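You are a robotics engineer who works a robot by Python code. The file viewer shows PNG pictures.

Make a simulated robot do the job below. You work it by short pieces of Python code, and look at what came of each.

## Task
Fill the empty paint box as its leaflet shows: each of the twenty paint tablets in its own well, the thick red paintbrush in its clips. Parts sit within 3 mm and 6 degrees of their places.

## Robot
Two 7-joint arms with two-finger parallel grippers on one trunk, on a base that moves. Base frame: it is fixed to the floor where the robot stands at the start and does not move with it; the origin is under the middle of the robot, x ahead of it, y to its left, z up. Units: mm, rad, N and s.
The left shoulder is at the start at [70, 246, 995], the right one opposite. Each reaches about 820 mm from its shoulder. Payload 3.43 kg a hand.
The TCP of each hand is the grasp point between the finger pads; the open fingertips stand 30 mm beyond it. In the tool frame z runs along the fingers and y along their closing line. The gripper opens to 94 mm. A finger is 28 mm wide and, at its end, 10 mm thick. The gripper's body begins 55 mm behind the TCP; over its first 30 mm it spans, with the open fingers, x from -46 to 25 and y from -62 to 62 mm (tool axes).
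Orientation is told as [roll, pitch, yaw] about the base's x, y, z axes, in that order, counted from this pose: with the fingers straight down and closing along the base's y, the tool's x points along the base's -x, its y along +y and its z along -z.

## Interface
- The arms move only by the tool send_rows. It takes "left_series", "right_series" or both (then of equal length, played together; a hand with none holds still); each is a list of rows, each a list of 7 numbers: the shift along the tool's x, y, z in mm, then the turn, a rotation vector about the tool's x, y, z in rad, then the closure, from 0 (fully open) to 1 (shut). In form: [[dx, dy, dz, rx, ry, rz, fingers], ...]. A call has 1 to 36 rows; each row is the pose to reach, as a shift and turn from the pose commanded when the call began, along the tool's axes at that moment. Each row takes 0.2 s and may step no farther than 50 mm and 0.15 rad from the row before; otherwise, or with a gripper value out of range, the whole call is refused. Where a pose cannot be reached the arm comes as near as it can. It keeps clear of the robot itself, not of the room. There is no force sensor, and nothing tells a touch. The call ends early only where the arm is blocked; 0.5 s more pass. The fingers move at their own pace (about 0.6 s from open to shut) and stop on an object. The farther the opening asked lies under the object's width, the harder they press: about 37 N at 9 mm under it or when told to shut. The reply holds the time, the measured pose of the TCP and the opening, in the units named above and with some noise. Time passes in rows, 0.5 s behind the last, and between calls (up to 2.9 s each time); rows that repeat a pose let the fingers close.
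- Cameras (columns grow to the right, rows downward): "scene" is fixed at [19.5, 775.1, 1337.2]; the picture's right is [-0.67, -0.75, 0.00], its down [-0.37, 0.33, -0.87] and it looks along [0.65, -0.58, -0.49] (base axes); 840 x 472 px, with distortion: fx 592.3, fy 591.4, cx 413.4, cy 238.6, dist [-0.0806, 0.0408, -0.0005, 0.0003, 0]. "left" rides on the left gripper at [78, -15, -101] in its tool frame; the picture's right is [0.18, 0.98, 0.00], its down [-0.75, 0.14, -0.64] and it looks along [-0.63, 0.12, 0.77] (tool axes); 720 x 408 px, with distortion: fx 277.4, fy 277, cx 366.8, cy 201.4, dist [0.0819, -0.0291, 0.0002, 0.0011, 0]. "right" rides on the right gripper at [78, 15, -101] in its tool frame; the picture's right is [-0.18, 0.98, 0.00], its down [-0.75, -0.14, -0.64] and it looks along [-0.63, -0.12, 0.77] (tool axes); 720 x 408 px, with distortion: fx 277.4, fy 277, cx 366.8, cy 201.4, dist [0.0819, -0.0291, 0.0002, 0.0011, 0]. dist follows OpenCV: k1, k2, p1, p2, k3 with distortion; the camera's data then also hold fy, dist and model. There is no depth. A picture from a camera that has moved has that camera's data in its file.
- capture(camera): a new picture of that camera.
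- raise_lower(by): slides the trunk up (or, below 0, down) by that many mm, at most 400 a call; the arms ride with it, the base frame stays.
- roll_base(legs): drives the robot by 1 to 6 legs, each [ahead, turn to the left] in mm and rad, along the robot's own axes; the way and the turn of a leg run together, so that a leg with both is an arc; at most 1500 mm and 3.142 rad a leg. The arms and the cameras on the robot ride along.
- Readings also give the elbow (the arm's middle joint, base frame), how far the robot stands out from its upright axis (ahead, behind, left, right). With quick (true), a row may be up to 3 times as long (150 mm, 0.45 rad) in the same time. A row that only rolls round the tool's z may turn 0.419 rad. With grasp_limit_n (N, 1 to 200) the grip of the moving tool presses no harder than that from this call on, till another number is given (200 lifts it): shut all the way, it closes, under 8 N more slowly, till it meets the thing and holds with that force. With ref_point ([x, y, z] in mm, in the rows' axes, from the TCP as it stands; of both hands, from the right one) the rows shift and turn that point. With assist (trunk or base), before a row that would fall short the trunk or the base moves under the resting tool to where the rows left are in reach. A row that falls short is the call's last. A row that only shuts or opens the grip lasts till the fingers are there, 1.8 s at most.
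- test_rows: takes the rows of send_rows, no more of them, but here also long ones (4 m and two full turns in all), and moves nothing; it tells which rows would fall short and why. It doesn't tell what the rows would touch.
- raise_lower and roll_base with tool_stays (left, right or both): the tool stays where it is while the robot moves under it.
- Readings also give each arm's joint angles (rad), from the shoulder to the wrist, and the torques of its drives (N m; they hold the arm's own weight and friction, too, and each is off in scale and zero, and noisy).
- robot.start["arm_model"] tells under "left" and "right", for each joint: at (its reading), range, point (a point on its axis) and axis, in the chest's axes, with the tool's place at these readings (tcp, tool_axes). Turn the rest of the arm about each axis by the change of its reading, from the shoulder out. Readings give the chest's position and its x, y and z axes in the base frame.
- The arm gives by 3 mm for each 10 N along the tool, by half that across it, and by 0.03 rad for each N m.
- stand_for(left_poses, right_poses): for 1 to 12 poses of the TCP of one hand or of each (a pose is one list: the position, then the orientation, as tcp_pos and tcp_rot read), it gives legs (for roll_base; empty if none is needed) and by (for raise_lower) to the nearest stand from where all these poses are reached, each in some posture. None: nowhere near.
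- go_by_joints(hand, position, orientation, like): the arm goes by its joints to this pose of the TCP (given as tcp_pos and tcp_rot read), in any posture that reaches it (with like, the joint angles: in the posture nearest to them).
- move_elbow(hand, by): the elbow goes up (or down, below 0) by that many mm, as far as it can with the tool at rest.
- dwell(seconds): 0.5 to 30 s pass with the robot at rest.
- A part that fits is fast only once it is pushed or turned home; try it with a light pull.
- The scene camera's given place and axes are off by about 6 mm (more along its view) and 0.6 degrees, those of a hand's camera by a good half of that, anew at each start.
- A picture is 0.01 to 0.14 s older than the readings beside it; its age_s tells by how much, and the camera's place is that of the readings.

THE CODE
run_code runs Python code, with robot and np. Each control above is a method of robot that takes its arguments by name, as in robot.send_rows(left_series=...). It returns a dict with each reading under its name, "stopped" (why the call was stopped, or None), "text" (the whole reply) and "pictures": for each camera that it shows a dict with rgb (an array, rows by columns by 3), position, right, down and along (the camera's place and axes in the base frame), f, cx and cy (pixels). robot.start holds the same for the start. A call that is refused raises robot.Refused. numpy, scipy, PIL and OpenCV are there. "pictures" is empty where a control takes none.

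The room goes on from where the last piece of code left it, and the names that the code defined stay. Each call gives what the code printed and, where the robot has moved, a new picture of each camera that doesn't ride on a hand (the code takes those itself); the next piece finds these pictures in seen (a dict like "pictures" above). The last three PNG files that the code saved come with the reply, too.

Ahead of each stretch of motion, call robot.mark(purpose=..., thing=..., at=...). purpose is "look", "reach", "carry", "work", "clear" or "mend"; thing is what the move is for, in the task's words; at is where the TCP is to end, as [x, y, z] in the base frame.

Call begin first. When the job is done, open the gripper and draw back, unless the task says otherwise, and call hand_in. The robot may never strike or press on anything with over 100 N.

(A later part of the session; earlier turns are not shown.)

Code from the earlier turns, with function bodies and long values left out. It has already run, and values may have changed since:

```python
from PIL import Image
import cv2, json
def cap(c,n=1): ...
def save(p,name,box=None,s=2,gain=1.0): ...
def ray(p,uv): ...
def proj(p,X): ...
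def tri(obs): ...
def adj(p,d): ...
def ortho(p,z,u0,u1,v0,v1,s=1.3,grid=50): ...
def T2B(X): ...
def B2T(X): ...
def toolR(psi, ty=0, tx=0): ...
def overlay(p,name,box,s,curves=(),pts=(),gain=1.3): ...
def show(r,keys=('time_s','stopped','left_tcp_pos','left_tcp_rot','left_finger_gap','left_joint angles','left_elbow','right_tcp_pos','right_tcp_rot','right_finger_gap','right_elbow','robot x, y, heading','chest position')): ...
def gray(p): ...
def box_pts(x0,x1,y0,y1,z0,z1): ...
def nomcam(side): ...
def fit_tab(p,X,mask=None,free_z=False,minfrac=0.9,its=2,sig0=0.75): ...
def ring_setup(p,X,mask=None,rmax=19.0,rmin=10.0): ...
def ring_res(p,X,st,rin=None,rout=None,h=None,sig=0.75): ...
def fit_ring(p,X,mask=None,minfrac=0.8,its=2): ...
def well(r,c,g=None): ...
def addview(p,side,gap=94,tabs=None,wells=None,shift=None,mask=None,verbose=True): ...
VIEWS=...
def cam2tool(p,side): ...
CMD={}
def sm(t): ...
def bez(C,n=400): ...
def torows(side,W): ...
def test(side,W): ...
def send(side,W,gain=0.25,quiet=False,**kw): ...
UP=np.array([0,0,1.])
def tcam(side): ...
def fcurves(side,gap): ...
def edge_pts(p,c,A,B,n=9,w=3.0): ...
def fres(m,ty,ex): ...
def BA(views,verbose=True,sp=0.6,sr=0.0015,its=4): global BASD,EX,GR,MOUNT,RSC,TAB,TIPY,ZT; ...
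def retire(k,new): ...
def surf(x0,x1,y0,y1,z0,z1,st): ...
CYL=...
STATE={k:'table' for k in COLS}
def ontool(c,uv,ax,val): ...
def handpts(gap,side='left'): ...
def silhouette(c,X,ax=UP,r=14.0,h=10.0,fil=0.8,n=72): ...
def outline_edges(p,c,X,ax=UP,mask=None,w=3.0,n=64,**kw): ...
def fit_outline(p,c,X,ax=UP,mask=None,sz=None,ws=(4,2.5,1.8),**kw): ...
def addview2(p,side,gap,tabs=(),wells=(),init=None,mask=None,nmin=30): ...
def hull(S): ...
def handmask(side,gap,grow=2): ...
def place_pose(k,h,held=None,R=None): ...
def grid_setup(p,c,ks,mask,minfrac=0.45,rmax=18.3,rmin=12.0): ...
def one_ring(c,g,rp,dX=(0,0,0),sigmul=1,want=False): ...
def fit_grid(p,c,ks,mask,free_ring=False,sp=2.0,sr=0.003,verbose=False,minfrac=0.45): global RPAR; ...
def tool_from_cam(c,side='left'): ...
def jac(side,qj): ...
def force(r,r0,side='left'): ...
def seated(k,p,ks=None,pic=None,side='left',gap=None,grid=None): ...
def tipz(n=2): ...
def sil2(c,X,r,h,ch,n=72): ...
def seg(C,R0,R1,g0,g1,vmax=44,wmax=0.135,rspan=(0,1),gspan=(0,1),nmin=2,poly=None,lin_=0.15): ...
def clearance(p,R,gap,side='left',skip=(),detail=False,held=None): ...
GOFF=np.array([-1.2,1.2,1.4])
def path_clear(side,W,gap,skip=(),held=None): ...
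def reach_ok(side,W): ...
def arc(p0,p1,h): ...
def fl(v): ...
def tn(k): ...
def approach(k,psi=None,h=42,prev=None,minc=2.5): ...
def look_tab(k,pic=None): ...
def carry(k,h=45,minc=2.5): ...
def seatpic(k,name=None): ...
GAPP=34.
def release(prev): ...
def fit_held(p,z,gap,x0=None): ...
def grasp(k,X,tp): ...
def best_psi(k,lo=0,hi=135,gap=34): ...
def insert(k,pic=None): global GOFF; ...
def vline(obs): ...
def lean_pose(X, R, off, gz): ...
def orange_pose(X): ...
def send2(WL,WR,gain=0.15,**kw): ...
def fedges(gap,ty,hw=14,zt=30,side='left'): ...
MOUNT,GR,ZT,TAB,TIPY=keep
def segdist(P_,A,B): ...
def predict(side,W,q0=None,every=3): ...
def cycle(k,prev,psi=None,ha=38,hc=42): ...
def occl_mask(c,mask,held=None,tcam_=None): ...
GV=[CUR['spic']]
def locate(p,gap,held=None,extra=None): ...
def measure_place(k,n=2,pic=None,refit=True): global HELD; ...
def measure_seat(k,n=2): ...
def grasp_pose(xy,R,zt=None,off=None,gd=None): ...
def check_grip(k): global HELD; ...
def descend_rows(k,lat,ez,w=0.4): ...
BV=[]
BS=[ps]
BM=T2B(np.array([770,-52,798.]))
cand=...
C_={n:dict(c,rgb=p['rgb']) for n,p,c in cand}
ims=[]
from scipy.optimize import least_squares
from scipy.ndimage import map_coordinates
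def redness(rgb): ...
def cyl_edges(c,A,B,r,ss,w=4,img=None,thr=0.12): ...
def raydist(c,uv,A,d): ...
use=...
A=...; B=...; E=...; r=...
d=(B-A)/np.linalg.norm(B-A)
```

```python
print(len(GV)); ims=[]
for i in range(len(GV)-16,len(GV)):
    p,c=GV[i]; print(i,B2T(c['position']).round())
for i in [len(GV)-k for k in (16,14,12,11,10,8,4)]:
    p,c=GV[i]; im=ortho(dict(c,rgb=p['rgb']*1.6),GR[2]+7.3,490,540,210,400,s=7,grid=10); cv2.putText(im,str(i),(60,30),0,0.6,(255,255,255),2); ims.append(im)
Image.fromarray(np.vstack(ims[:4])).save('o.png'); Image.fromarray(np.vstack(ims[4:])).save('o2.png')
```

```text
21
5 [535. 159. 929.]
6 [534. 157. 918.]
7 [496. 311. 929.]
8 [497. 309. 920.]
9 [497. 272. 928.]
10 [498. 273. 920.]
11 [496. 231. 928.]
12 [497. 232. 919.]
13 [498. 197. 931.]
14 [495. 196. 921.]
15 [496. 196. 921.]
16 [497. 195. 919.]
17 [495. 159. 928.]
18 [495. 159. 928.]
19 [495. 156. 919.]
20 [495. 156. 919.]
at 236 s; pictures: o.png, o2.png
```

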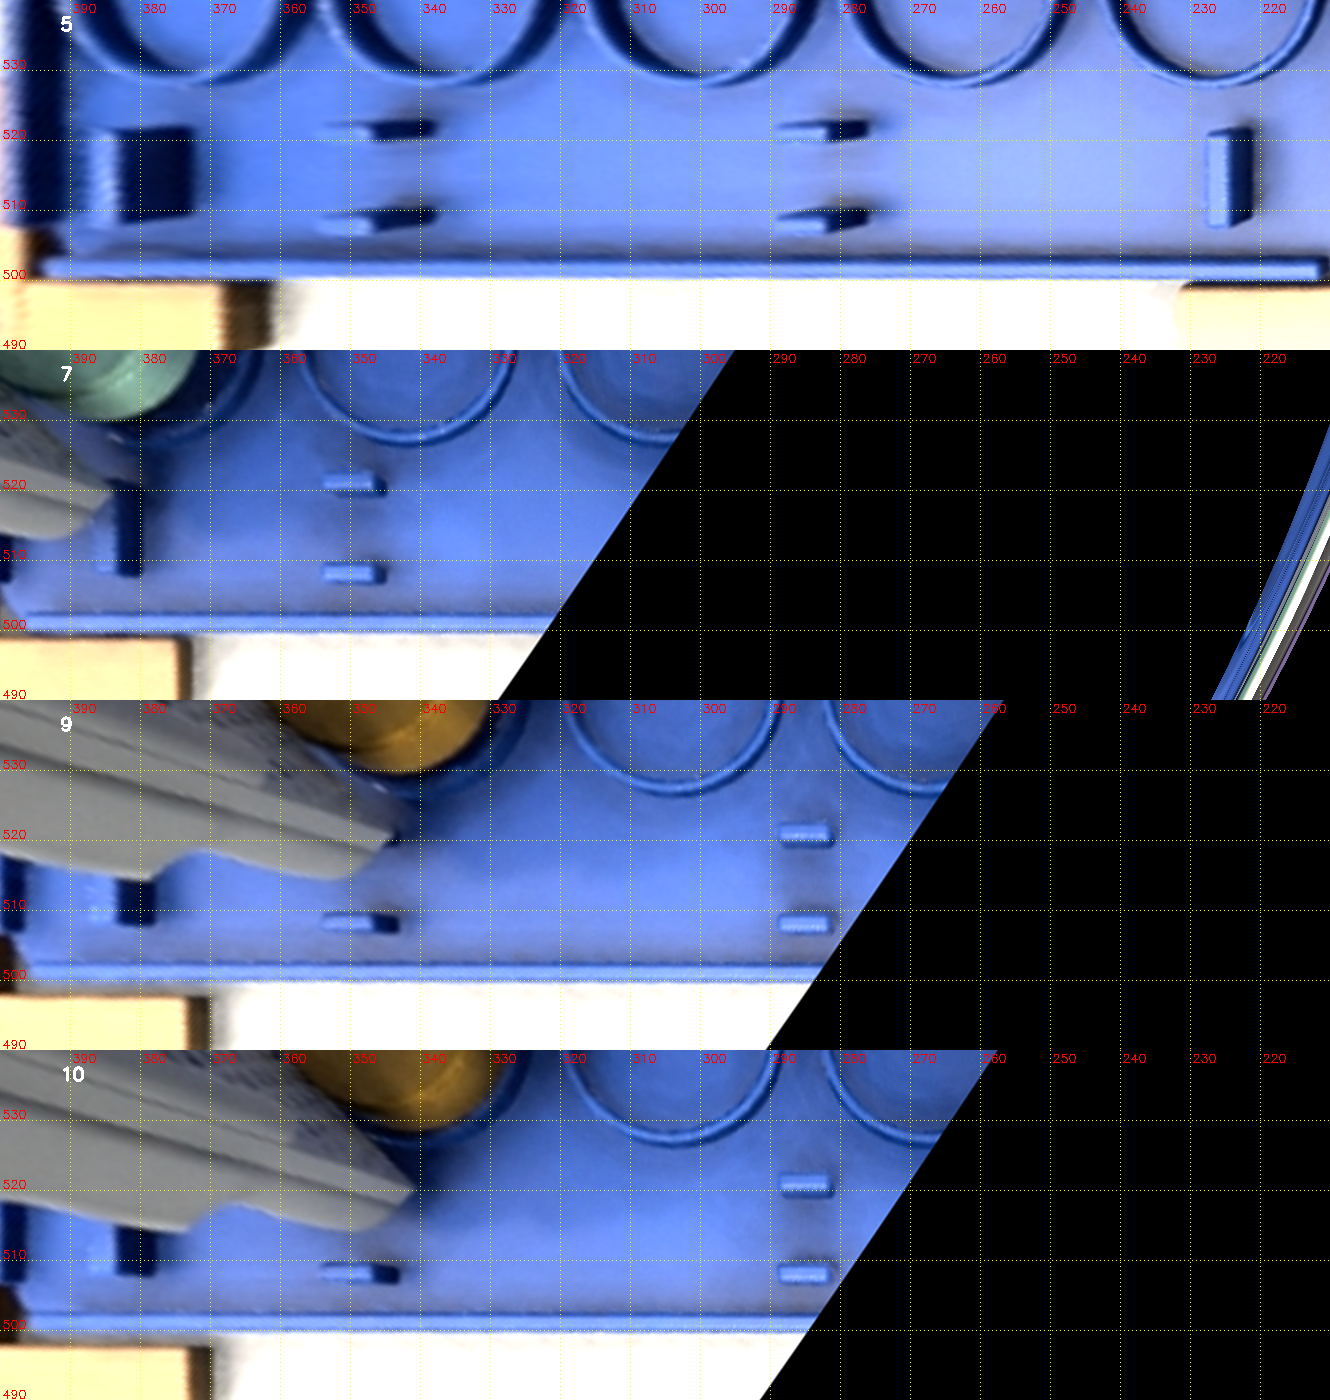

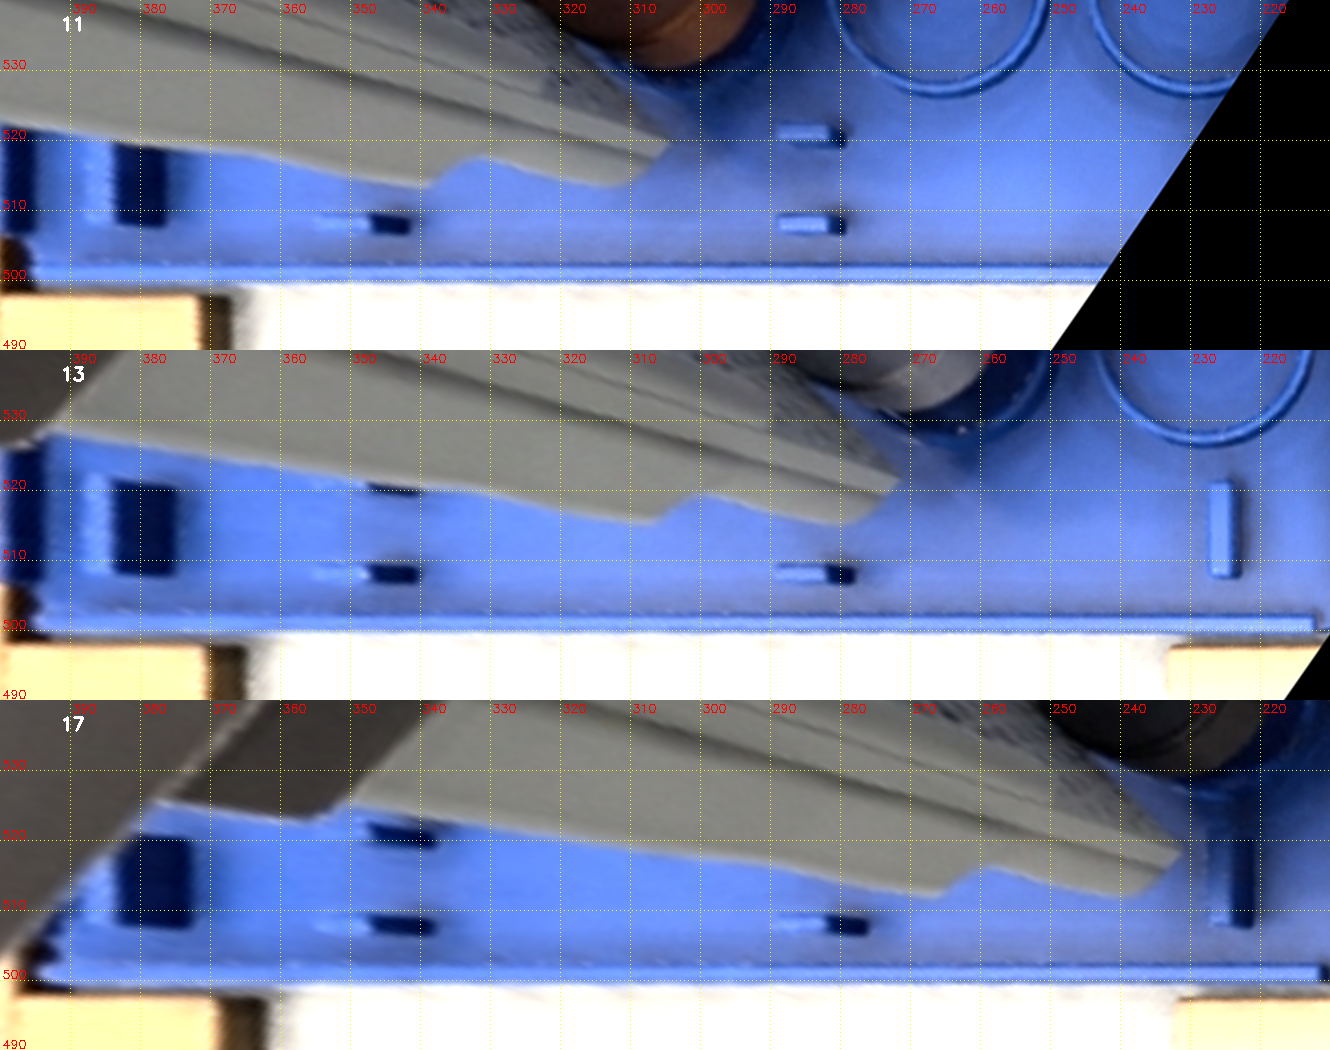

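```python
BA=T2B(np.array([698,-47.6,796.5])); BB=T2B(np.array([848,-61.9,796.5])); BD=(BB-BA)/np.linalg.norm(BB-BA)
SG=56.5; TG=2.2
psiB=np.degrees(np.arctan2(-14.3,150)); RB=toolR(psiB,0,-4)
print(psiB, RB[:,0]@BD, B2T(RB[:,2]))
def bgrasp(A,d,R): return A+SG*d-R@np.array([0,0,30-TG])
PG=bgrasp(BA,BD,RB); PPRE=PG-RB[:,2]*15; print(B2T(PG),B2T(PPRE))
CYL.pop('brushstand',None)
for nm,s in(('rest1',30.5),('rest2',95)):
    for sg in(1,-1):
        c=B2T(BA+s*BD); CYL[f'{nm}{sg}']=(c[0],c[1]+sg*10,6,801.5)
p0,R0_=CMD['left']; t0=B2T(p0); t1=B2T(PPRE)
C=[p0,p0+70*UP,T2B(np.array([590,10,870.])),T2B(np.array([690,-85,880.])),PPRE-RB[:,2]*40,PPRE]
STATE['black']='box'
W=seg(C,R0_,RB,GAPP,24,rspan=(0.18,0.8),gspan=(0.3,0.7))
for p,R,g in W: print(B2T(p).round(),round(g),clearance(p,R,g,'left',['black'],True))
print(path_clear('left',W,None,skip=['black'])); print(clearance(PG,RB,24,'left',[],True))
STATE['black']='hand'
test('left',W+[(PG,RB,24)]); Q=predict('left',W+[(PG,RB,24)])
RPB=toolR(-90); UC=514.6; VC=324.1
PP=T2B(np.array([UC,VC,GR[2]+5.8+30]))-GOFF; PH=PP+12*UP
C2=[PG,PG-RB[:,2]*60,T2B(np.array([660,-90,880.])),T2B(np.array([540,20,880.])),PH+55*UP,PH]
W2=seg(C2,RB,RPB,0,0,rspan=(0.2,0.85)); 
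Q2=predict('left',W2,q0=Q[-1],every=2)
BP=np.array([[x,y,30-TG+z] for x in np.arange(SG-150,SG+1,5) for y,z in[(0,4),(4,0),(-4,0)]])
for p,R,g in W2:
    Xb=B2T(p+BP@R.T); print(B2T(p).round(),clearance(p,R,8,'left',[],True),'ends',Xb[0].round(),Xb[-3].round())
```

```text
-5.445739673930973 -0.9999999999999998 [ 0.01  0.07 -1.  ]
[754.06 -54.89 824.23] [753.96 -55.93 839.2 ]
[540. 219. 830.] 34 [('dblue', 9.3), ('grey', 9.5), ('lblue', 37.3)]
[543. 208. 845.] 34 [('dblue', 23.5), ('grey', 25.0), ('lblue', 45.0)]
[550. 186. 856.] 34 [('dblue', 39.6), ('grey', 47.4), ('lblue', 59.3)]
[560. 156. 864.] 34 [('dblue', 52.4), ('violet', 73.9), ('grey', 75.9)]
[574. 123. 869.] 33 [('dblue', 75.3), ('violet', 86.9), ('lblue', 108.2)]
[591.  87. 873.] 31 [('leaf1', 101.1), ('dblue', 108.0), ('violet', 110.7)]
[612.  51. 874.] 29 [('leaf1', 86.5), ('rest11', 122.2), ('rest1-1', 134.6)]
[635.  17. 875.] 27 [('leaf1', 69.0), ('rest11', 89.1), ('rest1-1', 98.7)]
[661. -13. 875.] 25 [('leaf1', 52.5), ('rest11', 62.7), ('rest1-1', 67.4)]
[688. -38. 874.] 24 [('leaf1', 30.1), ('rest1-1', 45.6), ('rest11', 46.6)]
[716. -53. 870.] 24 [('leaf1', 29.7), ('rest1-1', 37.4), ('rest11', 39.3)]
[740. -59. 862.] 24 [('leaf1', 14.8), ('rest1-1', 29.4), ('rest11', 31.0)]
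[752. -57. 848.] 24 [('leaf1', 10.7), ('rest1-1', 16.7), ('rest11', 18.6)]
[754. -56. 839.] 24 [('leaf1', 8.6), ('rest1-1', 8.8), ('rest11', 11.1)]
('dblue', 7.6, 1)
[('rest1-1', 5.2), ('leaf1', 6.7), ('rest11', 7.1)]
15 rows: every row is in reach
[540. 219. 830.] [ 2.37  0.32 -0.31  2.33 -0.04  0.01  0.64] 0.03 0.0 [ 513.  214. 1355.]
[560. 156. 864.] [ 2.45  0.12 -0.16  2.33  0.06 -0.14  0.75] 0.09 0.0 [ 492.  155. 1383.]
[612.  51. 874.] [ 2.4  -0.1   0.07  2.07  0.09 -0.39  0.82] 0.11 0.0 [ 485.   85. 1372.]
[688. -38. 874.] [ 2.21 -0.19  0.15  1.62  0.07 -0.71  0.78] 0.16 0.0 [ 506.   53. 1326.]
[752. -57. 848.] [ 1.98 -0.17  0.13  1.23  0.06 -0.9   0.73] 0.08 0.0 [ 535.   51. 1265.]
[754. -55. 824.] [ 1.91 -0.17  0.12  1.18  0.05 -0.88  0.72] 0.04 0.0 [ 541.   50. 1246.]
[754. -56. 831.] [ 1.93 -0.17  0.12  1.2   0.06 -0.88  0.72] 0.02 0.0 [ 539.   50. 1251.]
[738. -59. 855.] [ 2.03 -0.18  0.14  1.31  0.06 -0.86  0.74] 0.08 0.0 [ 529.   49. 1279.]
[697. -49. 871.] [ 2.18 -0.18  0.17  1.56  0.02 -0.75  0.69] 0.13 0.0 [ 511.   52. 1317.]
[649. -15. 877.] [ 2.31 -0.12  0.2   1.84 -0.11 -0.58  0.52] 0.14 0.0 [ 498.   72. 1351.]
[607.  37. 878.] [ 2.41 -0.03  0.16  2.09 -0.3  -0.41  0.3 ] 0.12 0.0 [ 490.  104. 1375.]
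[574.  99. 877.] [ 2.47  0.09  0.03  2.28 -0.53 -0.26  0.06] 0.13 0.0 [ 486.  143. 1388.]
[549. 164. 874.] [ 2.52  0.21 -0.16  2.39 -0.79 -0.15 -0.21] 0.14 0.0 [ 483.  187. 1392.]
[532. 226. 868.] [ 2.57  0.37 -0.37  2.42 -1.03 -0.12 -0.48] 0.13 0.0 [ 475.  238. 1389.]
[522. 277. 859.] [ 2.65  0.55 -0.56  2.38 -1.18 -0.17 -0.73] 0.13 0.0 [ 457.  295. 1378.]
[517. 313. 846.] [ 2.69  0.67 -0.67  2.32 -1.23 -0.21 -0.88] 0.05 0.0 [ 445.  331. 1363.]
[516. 323. 831.] [ 2.63  0.7  -0.67  2.27 -1.27 -0.16 -0.88] 0.04 0.0 [ 455.  333. 1351.]
[754. -56. 831.] [('rest1-1', 4.6), ('rest11', 6.5), ('leaf1', 8.2)] ends [847. -62. 799.] [697. -48. 799.]
[750. -57. 842.] [('rest1-1', 10.1), ('leaf1', 10.7), ('rest11', 11.9)] ends [843. -64. 810.] [694. -50. 810.]
[738. -59. 855.] [('leaf1', 13.9), ('rest1-1', 22.4), ('rest11', 23.8)] ends [832. -65. 823.] [682. -51. 823.]
[720. -57. 864.] [('leaf1', 27.9), ('rest1-1', 32.2), ('rest11', 33.5)] ends [813. -64. 833.] [663. -49. 833.]
[697. -49. 871.] [('leaf1', 38.8), ('rest1-1', 40.8), ('rest11', 41.2)] ends [789. -61. 839.] [641. -39. 839.]
[672. -35. 875.] [('leaf1', 44.4), ('rest11', 56.3), ('rest1-1', 58.6)] ends [763. -55. 842.] [618. -20. 843.]
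[649. -15. 877.] [('leaf1', 58.9), ('rest11', 78.1), ('rest1-1', 83.3)] ends [737. -45. 844.] [596.   5. 846.]
[627.   9. 878.] [('leaf1', 77.4), ('rest11', 104.1), ('rest1-1', 111.9)] ends [711. -30. 845.] [576.  35. 847.]
[607.  37. 878.] [('leaf1', 94.2), ('rest11', 132.9), ('pinkscoop', 141.8)] ends [686. -12. 846.] [560.  69. 847.]
[589.  67. 878.] [('leaf1', 108.9), ('dblue', 135.9), ('violet', 139.2)] ends [661.   8. 845.] [547. 105. 847.]
[574.  99. 877.] [('dblue', 107.0), ('violet', 114.9), ('leaf1', 121.8)] ends [637.  31. 844.] [536. 142. 846.]
[560. 132. 876.] [('dblue', 81.1), ('violet', 94.4), ('lblue', 112.6)] ends [615.  56. 843.] [528. 179. 845.]
[549. 164. 874.] [('dblue', 61.2), ('violet', 80.4), ('grey', 83.9)] ends [593.  82. 841.] [523. 215. 843.]
[540. 196. 871.] [('dblue', 51.1), ('grey', 59.2), ('lblue', 66.1)] ends [574. 109. 839.] [520. 249. 840.]
[532. 226. 868.] [('grey', 43.5), ('dblue', 47.1), ('lblue', 53.0)] ends [556. 135. 836.] [519. 281. 837.]
[526. 253. 864.] [('grey', 38.4), ('brown', 43.9), ('dblue', 47.4)] ends [540. 161. 832.] [518. 309. 833.]
[522. 277. 859.] [('grey', 33.4), ('brown', 33.5), ('lblue', 45.8)] ends [528. 184. 827.] [518. 334. 828.]
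[519. 297. 853.] [('brown', 27.4), ('grey', 28.2), ('ochre', 33.0)] ends [519. 204. 821.] [519. 354. 821.]
[517. 313. 846.] [('brown', 20.1), ('ochre', 21.1), ('grey', 29.2)] ends [517. 219. 814.] [517. 369. 814.]
[516. 321. 838.] [('brown', 11.8), ('ochre', 11.9), ('grey', 31.8)] ends [516. 228. 806.] [516. 378. 806.]
[516. 323. 831.] [('brown', 5.6), ('ochre', 5.6), ('mint', 31.7)] ends [516. 229. 799.] [516. 379. 799.]
at 236 s; pictures: scene
```

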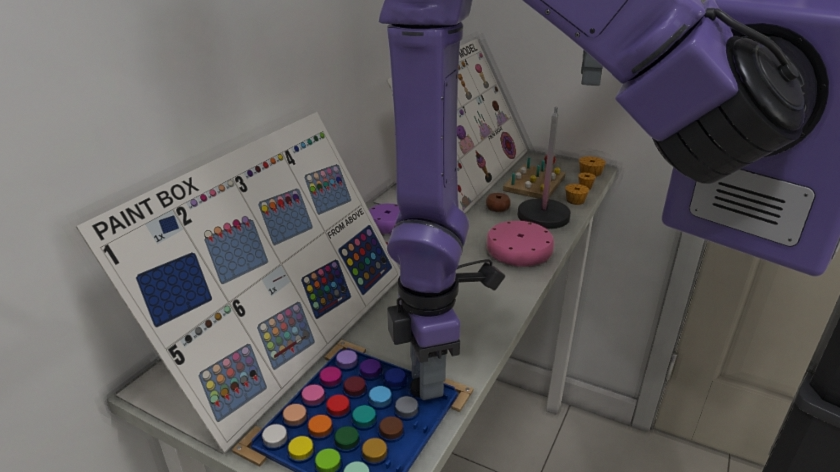

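```python
release('black')
p0,R0_=CMD['left']
C=[p0,p0+70*UP,T2B(np.array([590,10,870.])),T2B(np.array([690,-85,880.])),PPRE-RB[:,2]*40,PPRE]
W=seg(C,R0_,RB,GAPP,24,rspan=(0.18,0.8),gspan=(0.3,0.7))
print(path_clear('left',W,None,skip=['black'])); reach_ok('left',W)
BR='thick red paintbrush'
robot.mark(purpose='reach',thing=BR,at=fl(PG))
send('left',W,gain=0.15)
pb=cap('left',5); BV.append(pb); cb=dict(adj(pb,MOUNT['left']),rgb=pb['rgb']); save(pb,'b_pre.png')
BS.append(cap('scene',6))
```

```text
('dblue', 7.6, 1)
t=240.2 n=14 T=[752.62 -57.26 837.7 ] dp=[-0.81 -1.7  -1.5 ] dr=[2.84 1.76 4.84] gap=24.1 q=[ 1.94 -0.13  0.17  1.2  -0.02 -0.9   0.78] elb=[ 541.   57. 1253.] chz=1179.5
at 240 s; pictures: scene, b_pre.png
```

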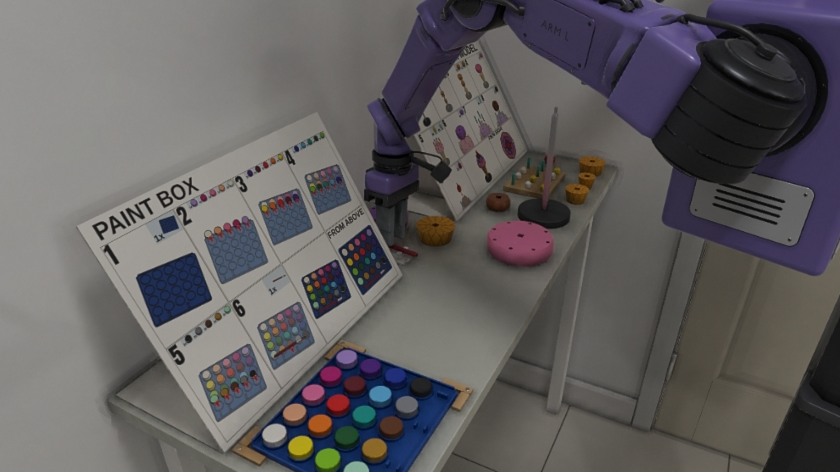

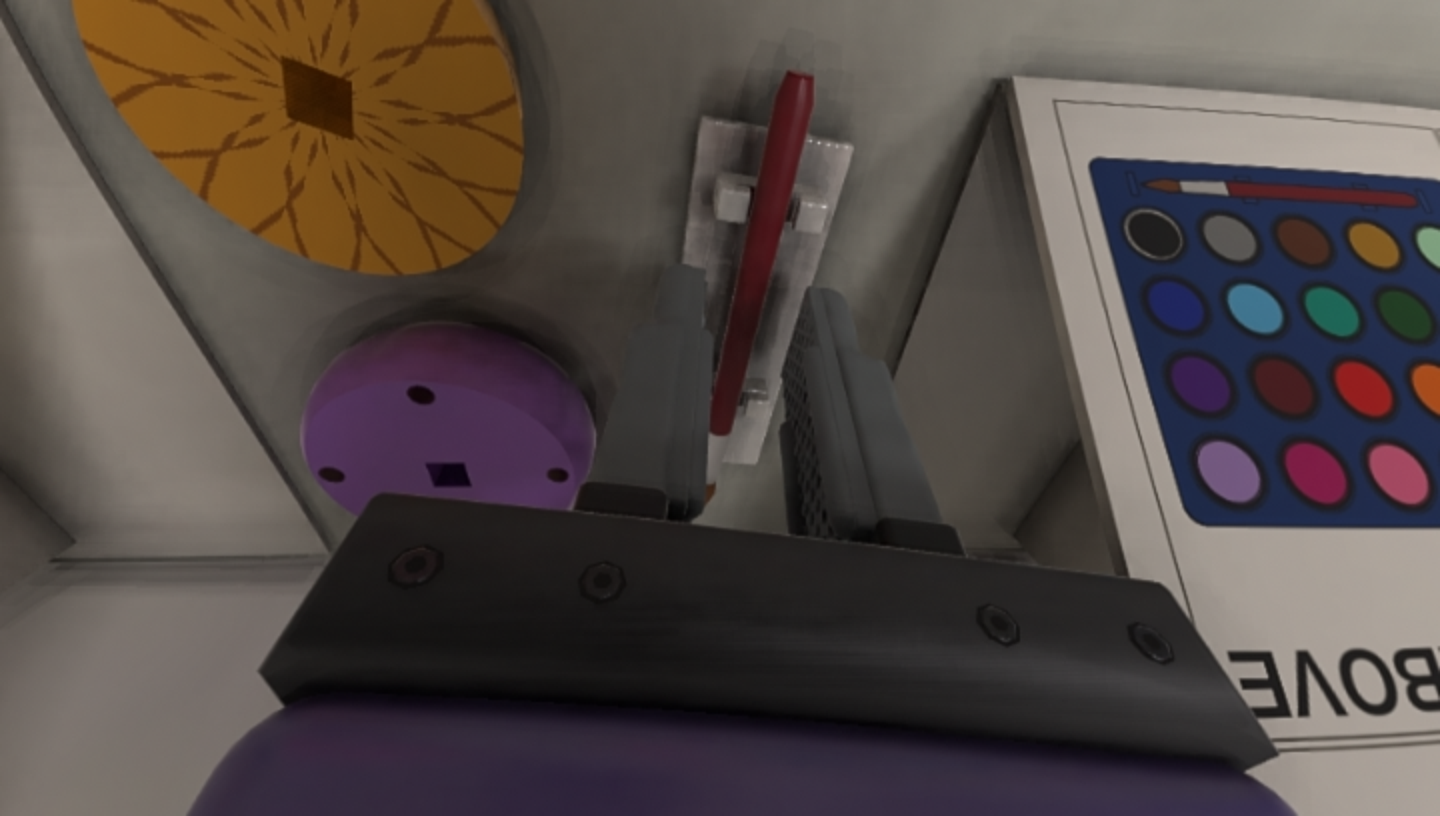

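```python
C_['BV3']=cb
use={'BV3':np.r_[np.arange(9,104,2.5)],'BV0':np.arange(42,88,3),'BV1':np.arange(42,72,3),'V9left':np.r_[np.arange(10,26,3),np.arange(42,62,3)],'BV2':np.arange(9,20,2)}
A,B=BA.copy(),BB.copy(); r=4.
for it in range(4):
    E={n:cyl_edges(C_[n],A,B,r,ss) for n,ss in use.items()}
    def un(x): return T2B(np.array([698,x[0],x[1]])),T2B(np.array([848,x[2],x[3]]))
    def res(x):
        A,B=un(x); d=(B-A)/np.linalg.norm(B-A)
        return np.r_[[(abs(raydist(C_[n],uv,A,d))-x[4]) for n in E for s,sg,uv in E[n]],(x[1]-x[3])*1.0]
    o=least_squares(res,[*B2T(A)[1:],*B2T(B)[1:],r],loss='soft_l1',f_scale=0.3); A,B=un(o.x); r=o.x[4]; print(o.x)
d=(B-A)/np.linalg.norm(B-A)
for n in E:
    D={}
    for s,sg,uv in E[n]: D.setdefault(s,{})[sg]=raydist(C_[n],uv,A,d)
    print(n,np.array([(s,abs(v[1]-v[-1]),(v[1]+v[-1])/2) for s,v in D.items() if len(v)==2]).T)
im=ortho(dict(cb,rgb=cb['rgb']*1.4),o.x[1],685,860,-80,-25,s=7,grid=10)
Image.fromarray(im).save('o.png')
overlay(pb,'lf.png',(545,70,720,140),9,[],gain=2.0)
```

```text
[-46.46 795.38 -60.31 794.24   4.19]
[-46.4  795.36 -60.22 793.99   4.21]
[-46.39 795.36 -60.23 793.98   4.21]
[-46.39 795.36 -60.23 793.98   4.21]
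BV3 [[  9.    11.5   14.    16.5   19.    21.5   24.    26.5   29.    31.5   34.    36.5   39.    41.5   44.    46.5   49.    51.5   54.    56.5   59.    61.5
   64.    66.5   69.    71.5   74.    76.5   79.    81.5   84.    86.5   89.    91.5   94.    96.5   99.   101.5 ]
 [  8.7    8.69   8.62   8.65   8.64   8.65   8.5    8.36   8.41   8.27   8.36   8.47   8.56   8.52   8.51   8.48   8.39   8.48   8.3    8.37   8.69   8.72
    8.85   8.81   8.76   8.81   8.73   8.7    8.7    8.77   8.92   8.97   8.96   8.84   8.76   8.55   8.39   8.12]
 [  0.15   0.2    0.17   0.12   0.12   0.18   0.22   0.31   0.3    0.34   0.3    0.19   0.21   0.27   0.28   0.25   0.29   0.21   0.22   0.23   0.16   0.15
    0.13   0.1    0.04   0.    -0.01   0.07   0.06   0.03   0.01  -0.02  -0.04  -0.02  -0.05  -0.04   0.05   0.2 ]]
BV0 [[42.   45.   48.   51.   54.   57.   60.   63.   66.   69.   72.   75.   78.   81.   84.   87.  ]
 [ 7.99  8.02  8.06  8.09  7.8   7.71  7.78  7.79  7.68  7.57  7.65  7.8   7.8   7.74  7.79  7.82]
 [-0.75 -0.7  -0.74 -0.72 -0.6  -0.53 -0.55 -0.56 -0.48 -0.42 -0.51 -0.51 -0.43 -0.4  -0.41 -0.41]]
BV1 [[42.   45.   48.   51.   54.   57.   60.   63.   66.   69.  ]
 [ 8.03  8.16  8.02  8.17  8.03  7.95  7.96  7.92  7.86  7.95]
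 [ 0.09  0.07  0.1   0.09  0.2   0.2   0.23  0.24  0.28  0.25]]
V9left [[10.   13.   16.   19.   22.   25.   42.   45.   48.   51.   54.   57.   60.  ]
 [ 8.52  8.55  8.42  8.28  8.22  7.72  8.28  8.33  8.39  8.35  8.34  8.34  8.46]
 [-0.19 -0.21 -0.11  0.    0.05  0.29  0.03  0.06  0.03  0.05  0.08  0.1   0.01]]
BV2 [[ 9.   11.   13.   15.   17.   19.  ]
 [ 8.45  8.48  8.47  8.48  8.48  8.42]
 [-0.88 -0.86 -0.85 -0.86 -0.89 -0.88]]
at 240 s; pictures: o.png, lf.png
```

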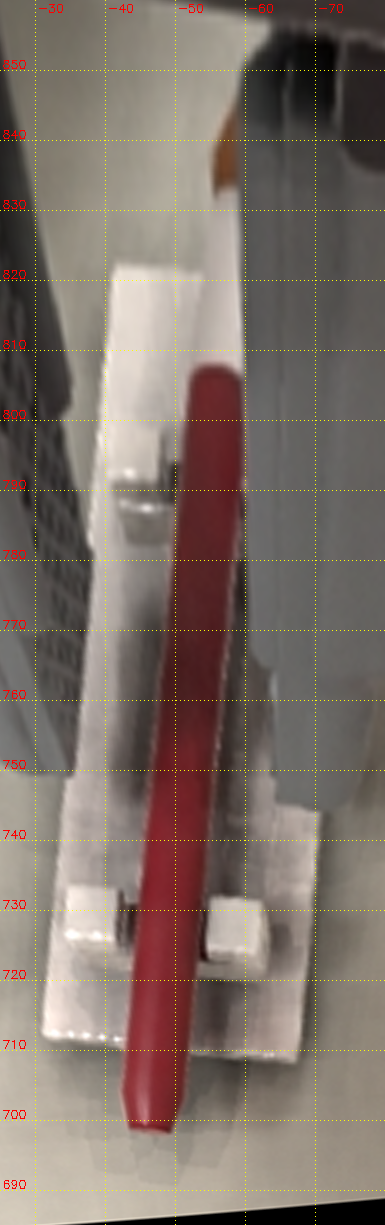

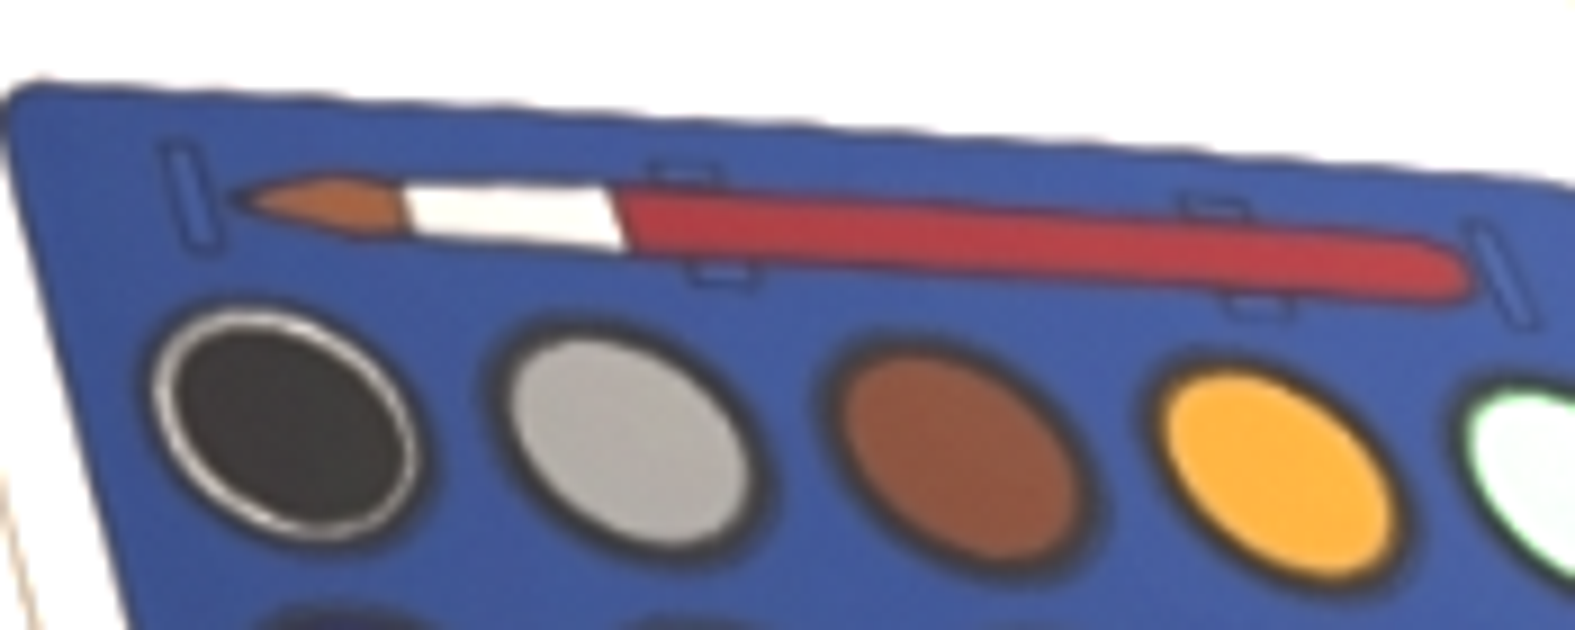

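```python
def gridcrop(c,box,s,name,gain=1.8,step=10):
    im=overlay(c,None,box,s,gain=gain).copy()
    for x in range(int(np.ceil(box[0]/step)*step),box[2],step):
        X=int((x+0.5-box[0])*s); im[::5,X]=(255,255,0); cv2.putText(im,str(x),(X+2,12),0,0.4,(0,0,255),1)
    for y in range(int(np.ceil(box[1]/step)*step),box[3],step):
        Y=int((y+0.5-box[1])*s); im[Y,::5]=(255,255,0); cv2.putText(im,str(y),(2,Y-2),0,0.4,(0,0,255),1)
    Image.fromarray(im).save(name)
gridcrop(C_['BV3'],(330,25,440,245),6,'a.png')
gridcrop(C_['BV2'],(0,105,90,200),9,'b.png')
print(proj(C_['V9left'],[T2B(np.array([690,-70,782.])),T2B(np.array([690,-30,800.])),T2B(np.array([760,-70,782.])),T2B(np.array([760,-30,800.]))]))
gridcrop(C_['V9left'],(0,150,170,270),7,'c.png')
```

```text
[[186.49 180.5 ]
 [131.46 227.27]
 [ 49.48  81.66]
 [-15.77 142.79]]
at 240 s; pictures: a.png, b.png, c.png
```

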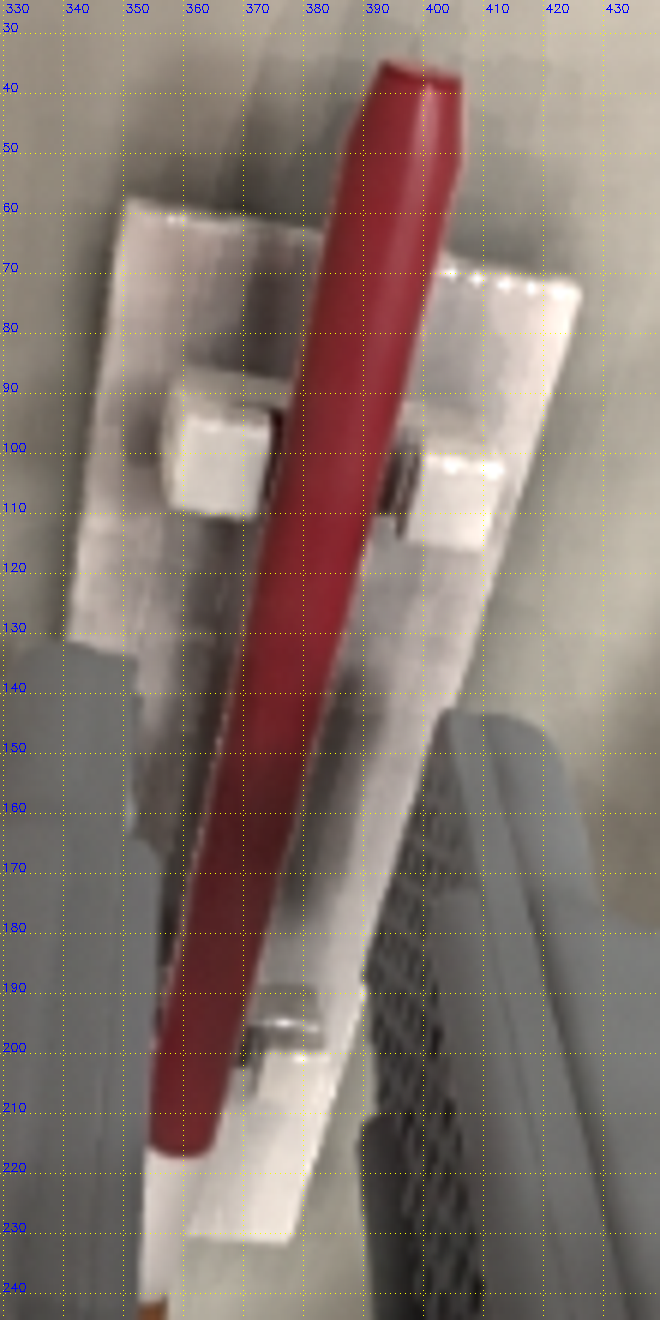

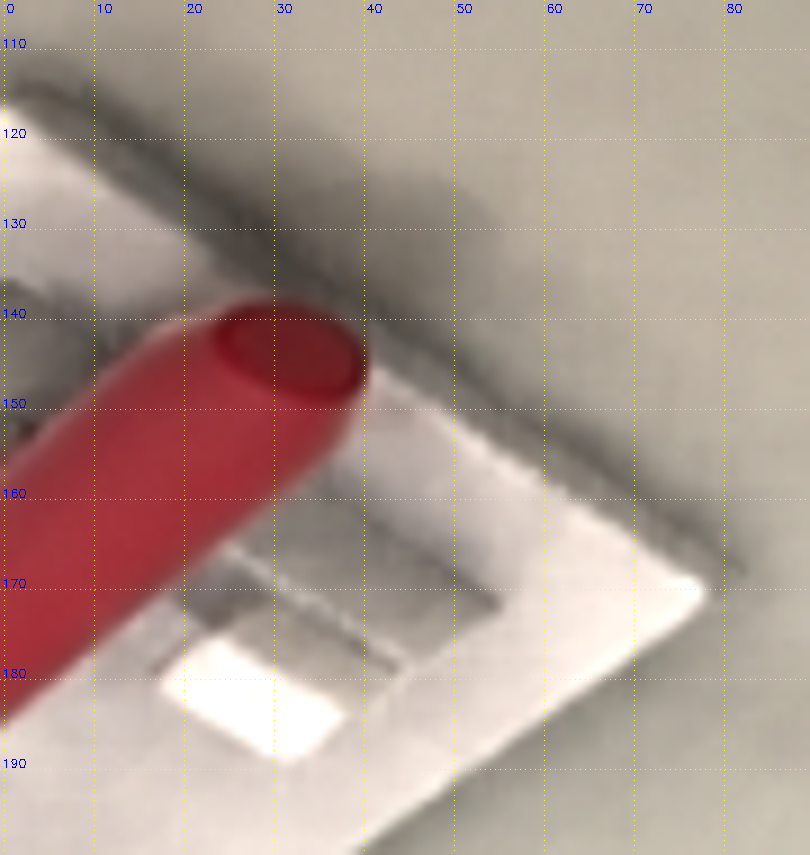

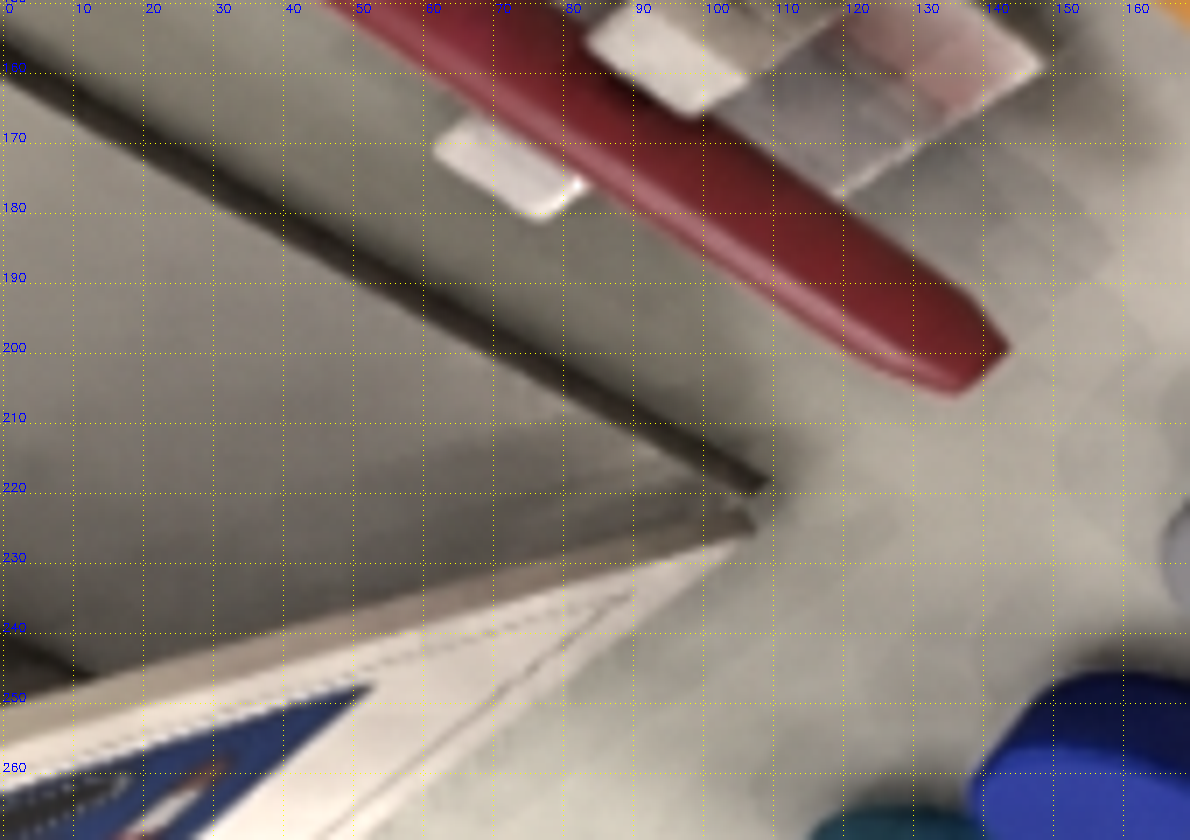

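```python
F={'end':{'BV3':(399.7,36.7),'BV2':(31.7,143.4),'V9left':(139.8,202.7)},
'pNR':{'BV3':(350.3,57.7),'V9left':(148.6,158.8),'BV0':(278.8,155.8),'BV1':(270.3,172.0)},
'pNL':{'BV3':(426.7,72.5),'BV2':(78.7,170.3)},
'r1R':{'BV3':(366.3,102.0),'V9left':(95,158.3),'BV0':(265.2,189.3),'BV1':(255.8,208.0)},
'r1L':{'BV3':(405.3,108.5),'BV2':(27.7,182.3),'BV1':(279.5,230)},
'leaf':{'BV3':(506.5,38),'V9left':(105,226.5),'BV2':(150.5,195.5),'BV0':(364.5,220.5)}}
X0={}
for k,f in F.items():
    X,rs=tri([(C_[n],np.array(uv)) for n,uv in f.items()]); X0[k]=X; print(k,B2T(X),[r.tolist() for r in rs])
vs=['BV0','BV1','BV2','V9left']; ks=list(F)
def unp(x):
    cams={'BV3':C_['BV3']}
    for i,n in enumerate(vs): cams[n]=adj(C_[n],x[6*i:6*i+6])
    P_={k:x[24+3*i:27+3*i] for i,k in enumerate(ks)}; y=x[24+3*len(ks):]
    return cams,P_,y
def res(x):
    cams,P_,y=unp(x); out=[x[:24]/np.tile([0.8]*3+[0.003]*3,4)]
    for k,f in F.items():
        for n,uv in f.items(): out.append((proj(cams[n],P_[k])[0]-uv)/0.6)
    A=P_['end']; B=T2B(np.array([848,y[0],A[2]])); d=(B-A)/np.linalg.norm(B-A)
    out.append(np.array([(abs(raydist(cams[n],uv,A,d))-y[1])/0.6 for n in E for s,sg,uv in E[n]]))
    out.append([(P_['pNR'][2]-P_['pNL'][2])/0.2,(P_['r1R'][2]-P_['r1L'][2])/0.3])
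    return np.concatenate(out)
o=least_squares(res,np.r_[np.zeros(24),np.concatenate([X0[k] for k in ks]),-60.3,4.2],x_scale=np.r_[np.tile([1]*3+[0.003]*3,4),np.ones(20)])
cams,P_,y=unp(o.x); print({k:B2T(v).round(1).tolist() for k,v in P_.items()},y,o.x[:24].reshape(4,6)*[1,1,1,1e3,1e3,1e3])
cov=np.linalg.inv(o.jac.T@o.jac); print(np.sqrt(np.diag(cov))[24:27])
tp,tR=cam2tool(pb,'left'); print('tool',B2T(tp),B2T(CMD['left'][0]))
```

```text
end [697.95 -47.11 795.6 ] [[-1.3, -2.0], [0.9, 0.7], [-1.5, -0.2]]
pNR [711.27 -67.32 782.86] [[-1.0, -0.2], [-0.6, -0.2], [1.1, 0.7], [-0.3, -0.4]]
pNL [715.2  -27.74 782.29] [[-1.3, -0.8], [0.7, 1.3]]
r1R [726.86 -59.03 795.83] [[-1.2, -1.0], [-1.9, -0.5], [1.4, 0.6], [-0.5, -0.3]]
r1L [729.37 -38.43 795.32] [[-0.9, -0.6], [0.5, 1.1], [0.0, -0.1]]
leaf [697.87   5.74 784.74] [[-2.5, -0.1], [0.3, -0.8], [-0.7, 1.5], [1.7, 0.3]]
{'end': [698.4, -46.4, 795.9], 'pNR': [711.5, -66.8, 782.8], 'pNL': [715.3, -27.2, 782.8], 'r1R': [727.1, -58.5, 795.7], 'r1L': [729.5, -38.0, 795.7], 'leaf': [698.0, 6.7, 785.0]} [-60.5    4.14] [[ 0.81  0.54 -0.46  1.19 -1.76 -1.37]
 [ 0.14  0.19 -0.2   0.53 -0.07 -0.12]
 [ 0.21  0.73  0.14  3.08 -0.19 -0.04]
 [-0.65  0.02 -0.54 -0.53  0.26  0.45]]
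[0.2  0.23 0.77]
tool [753.19 -55.77 839.28] [753.76 -56.13 838.97]
at 240 s; pictures: none, as the robot has not moved
```

```python
BA=T2B(np.array([698.4,-46.4,795.8])); BB=T2B(np.array([848,-60.5,795.8])); BD=(BB-BA)/np.linalg.norm(BB-BA)
psiB=np.degrees(np.arctan2(-14.1,149.6)); RB=toolR(psiB,0,-4); PG=bgrasp(BA,BD,RB)
p0,R0_=CMD['left']; d=PG-p0; print(B2T(PG),B2T(d),clearance(PG,RB,22,'left',[],True))
W=[(p0+d*[a,a,b],RB,g) for a,b,g in[(0.6,0.25,24),(0.9,0.68,22),(1,0.95,20),(1,1,20)]]+[(PG,RB,0.)]
robot.mark(purpose='reach',thing=BR,at=fl(PG))
send('left',W,gain=0.15,grasp_limit_n=20)
pg=cap('left',5); save(pg,'b_grip.png'); tp,tR=cam2tool(pg,'left'); print(B2T(tp), 'axis in tool',tR.T@(BA-tp),tR.T@(BB-tp))
```

```text
[754.47 -53.63 823.53] [  0.71   2.5  -15.44] [('rest1-1', 5.3), ('leaf1', 5.4), ('rest11', 7.4)]
t=242.3 n=5 T=[754.72 -54.08 823.4 ] dp=[ 0.39 -0.34 -0.13] dr=[ 3.81  2.   -3.24] gap=7.6 q=[ 1.9  -0.13  0.16  1.18 -0.03 -0.89  0.77] elb=[ 545.   58. 1242.] chz=1179.5
[754.51 -53.29 823.53] axis in tool [56.52 -0.68 27.74] [-93.74  -0.17  27.83]
at 242 s; pictures: scene, b_grip.png
```

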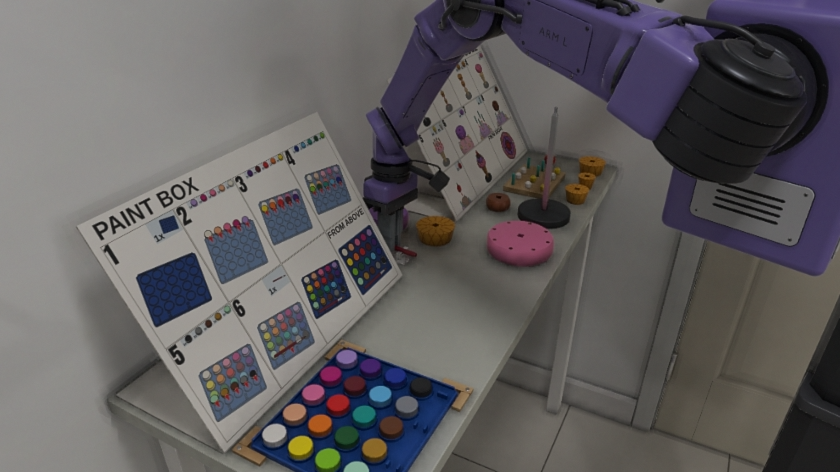

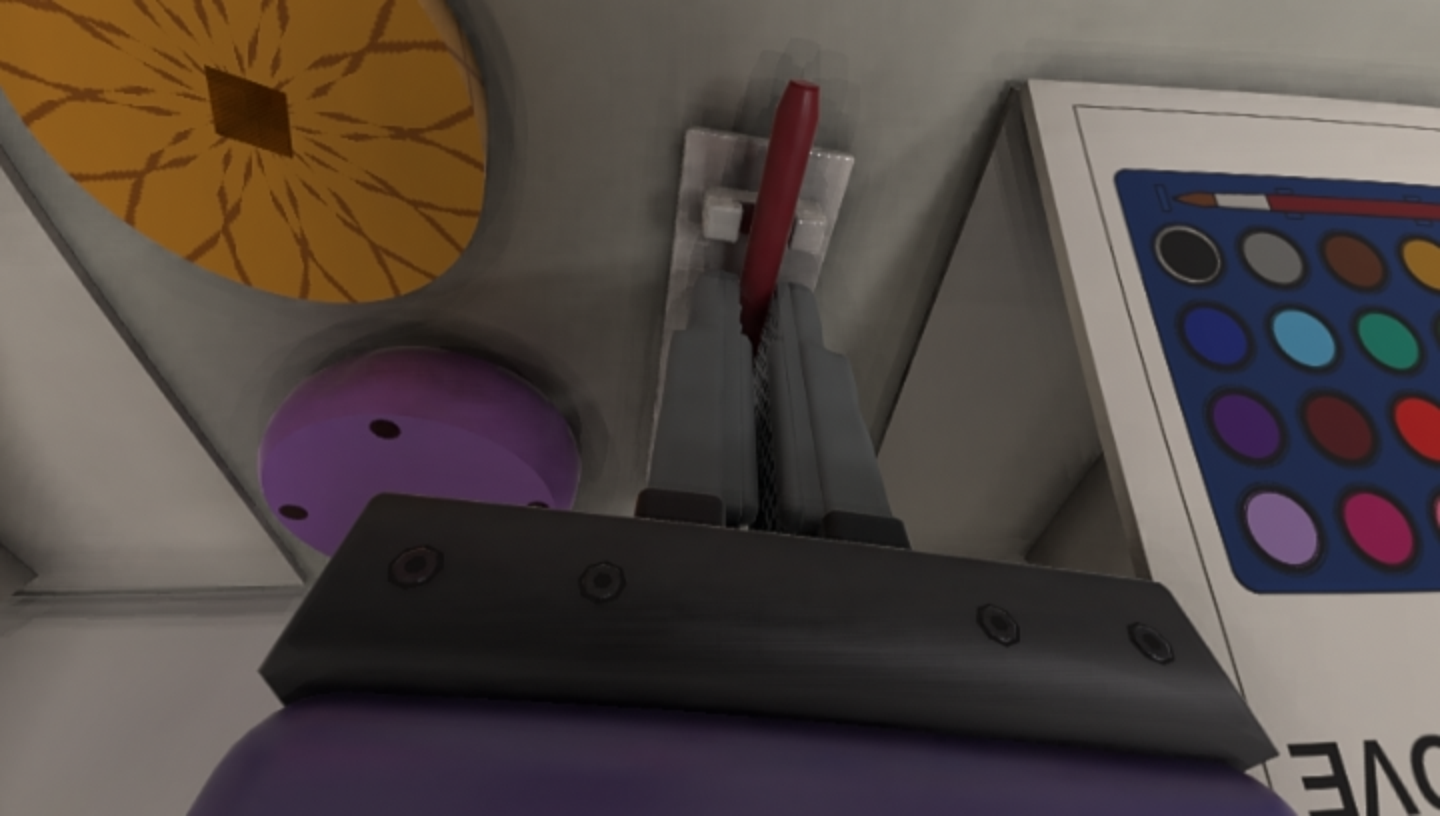

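```python
def brush_in_hand(p,z0=27.8,pic=None):
    c=dict(tcam('left'),rgb=p['rgb']); A=np.array([56.5,0,z0]); B=np.array([-93.5,0,z0])
    for it in range(3):
        E=cyl_edges(c,A,B,4.3,np.arange(9,39,1.5),w=4)
        def res(x):
            A=np.array([56.5,x[0],z0]); B=np.array([0,x[1],z0]); d=(B-A)/np.linalg.norm(B-A)
            return np.array([abs(raydist(c,uv,A,d))-x[2] for s,sg,uv in E])
        o=least_squares(res,[A[1],0,4.3],loss='soft_l1',f_scale=0.2); A=np.array([56.5,o.x[0],z0]); B=A+(np.array([0,o.x[1],z0])-A)*150/56.5
    a=p['rgb'].astype(float); im=a[...,0]-0.5*(a[...,1]+a[...,2]); xs=np.arange(48,66,0.1); uv=proj(c,np.c_[xs,np.full(len(xs),o.x[0]),np.full(len(xs),z0+2.8)])
    f=map_coordinates(im,[uv[:,1],uv[:,0]],order=1); g=np.clip(-np.gradient(f),0,None)**2; xe=(g*xs).sum()/g.sum()
    print(f'  brush in hand: end x {xe:.2f}, y at end {o.x[0]:.2f}, y at grip {o.x[1]:.2f}, dia {2*o.x[2]:.2f}, n {len(E)}')
    if pic: overlay(p,pic,(340,25,440,185),6,[proj(c,[[xe,o.x[0]+4.3,z0],[0,o.x[1]+4.3,z0],[0,o.x[1]-4.3,z0],[xe,o.x[0]-4.3,z0]])],gain=2)
    return xe,o.x
xe,bx=brush_in_hand(pg,pic='bh.png')
PP=T2B(np.array([UC,380.65-xe,GR[2]+5.8+30]))-GOFF; PH=PP+12*UP
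p0,R0_=CMD['left']
C2=[p0,p0-RB[:,2]*70,T2B(np.array([660,-85,880.])),T2B(np.array([540,30,875.])),PH+50*UP,PH]
W2=seg(C2,R0_,RPB,0,0,rspan=(0.2,0.85)); print(len(W2),path_clear('left',W2,8)); test('left',W2)
for p,R,g in W2[:5]+W2[-5:]:
    Xb=B2T(p+BP@R.T); print(B2T(p).round(),clearance(p,R,8,'left',[],True),'ends',Xb[0].round(),Xb[-3].round())
```

```text
brush in hand: end x 56.11, y at end 0.16, y at grip 0.42, dia 8.42, n 40
21 ('rest1-1', 5.1, 1)
21 rows: every row is in reach
[754. -54. 830.] [('rest1-1', 5.1), ('rest11', 6.9), ('leaf1', 6.9)] ends [847. -61. 798.] [698. -47. 798.]
[751. -56. 842.] [('leaf1', 9.2), ('rest1-1', 9.9), ('rest11', 11.8)] ends [844. -62. 810.] [695. -48. 810.]
[741. -57. 855.] [('leaf1', 11.8), ('rest1-1', 23.1), ('rest11', 24.5)] ends [835. -64. 824.] [685. -50. 824.]
[723. -55. 866.] [('leaf1', 25.3), ('rest1-1', 34.0), ('rest11', 35.4)] ends [817. -62. 835.] [667. -48. 835.]
[700. -48. 873.] [('leaf1', 36.7), ('rest1-1', 41.6), ('rest11', 42.3)] ends [793. -60. 841.] [645. -37. 841.]
[522. 276. 857.] [('grey', 31.4), ('brown', 31.5), ('black', 38.3)] ends [528. 183. 825.] [519. 333. 826.]
[519. 297. 852.] [('brown', 26.0), ('grey', 26.7), ('ochre', 32.2)] ends [519. 203. 820.] [519. 353. 820.]
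[517. 312. 845.] [('brown', 19.4), ('ochre', 20.5), ('grey', 28.5)] ends [517. 219. 813.] [517. 369. 813.]
[516. 321. 837.] [('brown', 11.7), ('ochre', 11.8), ('grey', 31.9)] ends [516. 228. 806.] [516. 378. 806.]
[516. 323. 831.] [('ochre', 5.5), ('brown', 5.6), ('mint', 31.2)] ends [516. 230. 799.] [516. 380. 799.]
at 242 s; pictures: scene, bh.png
```

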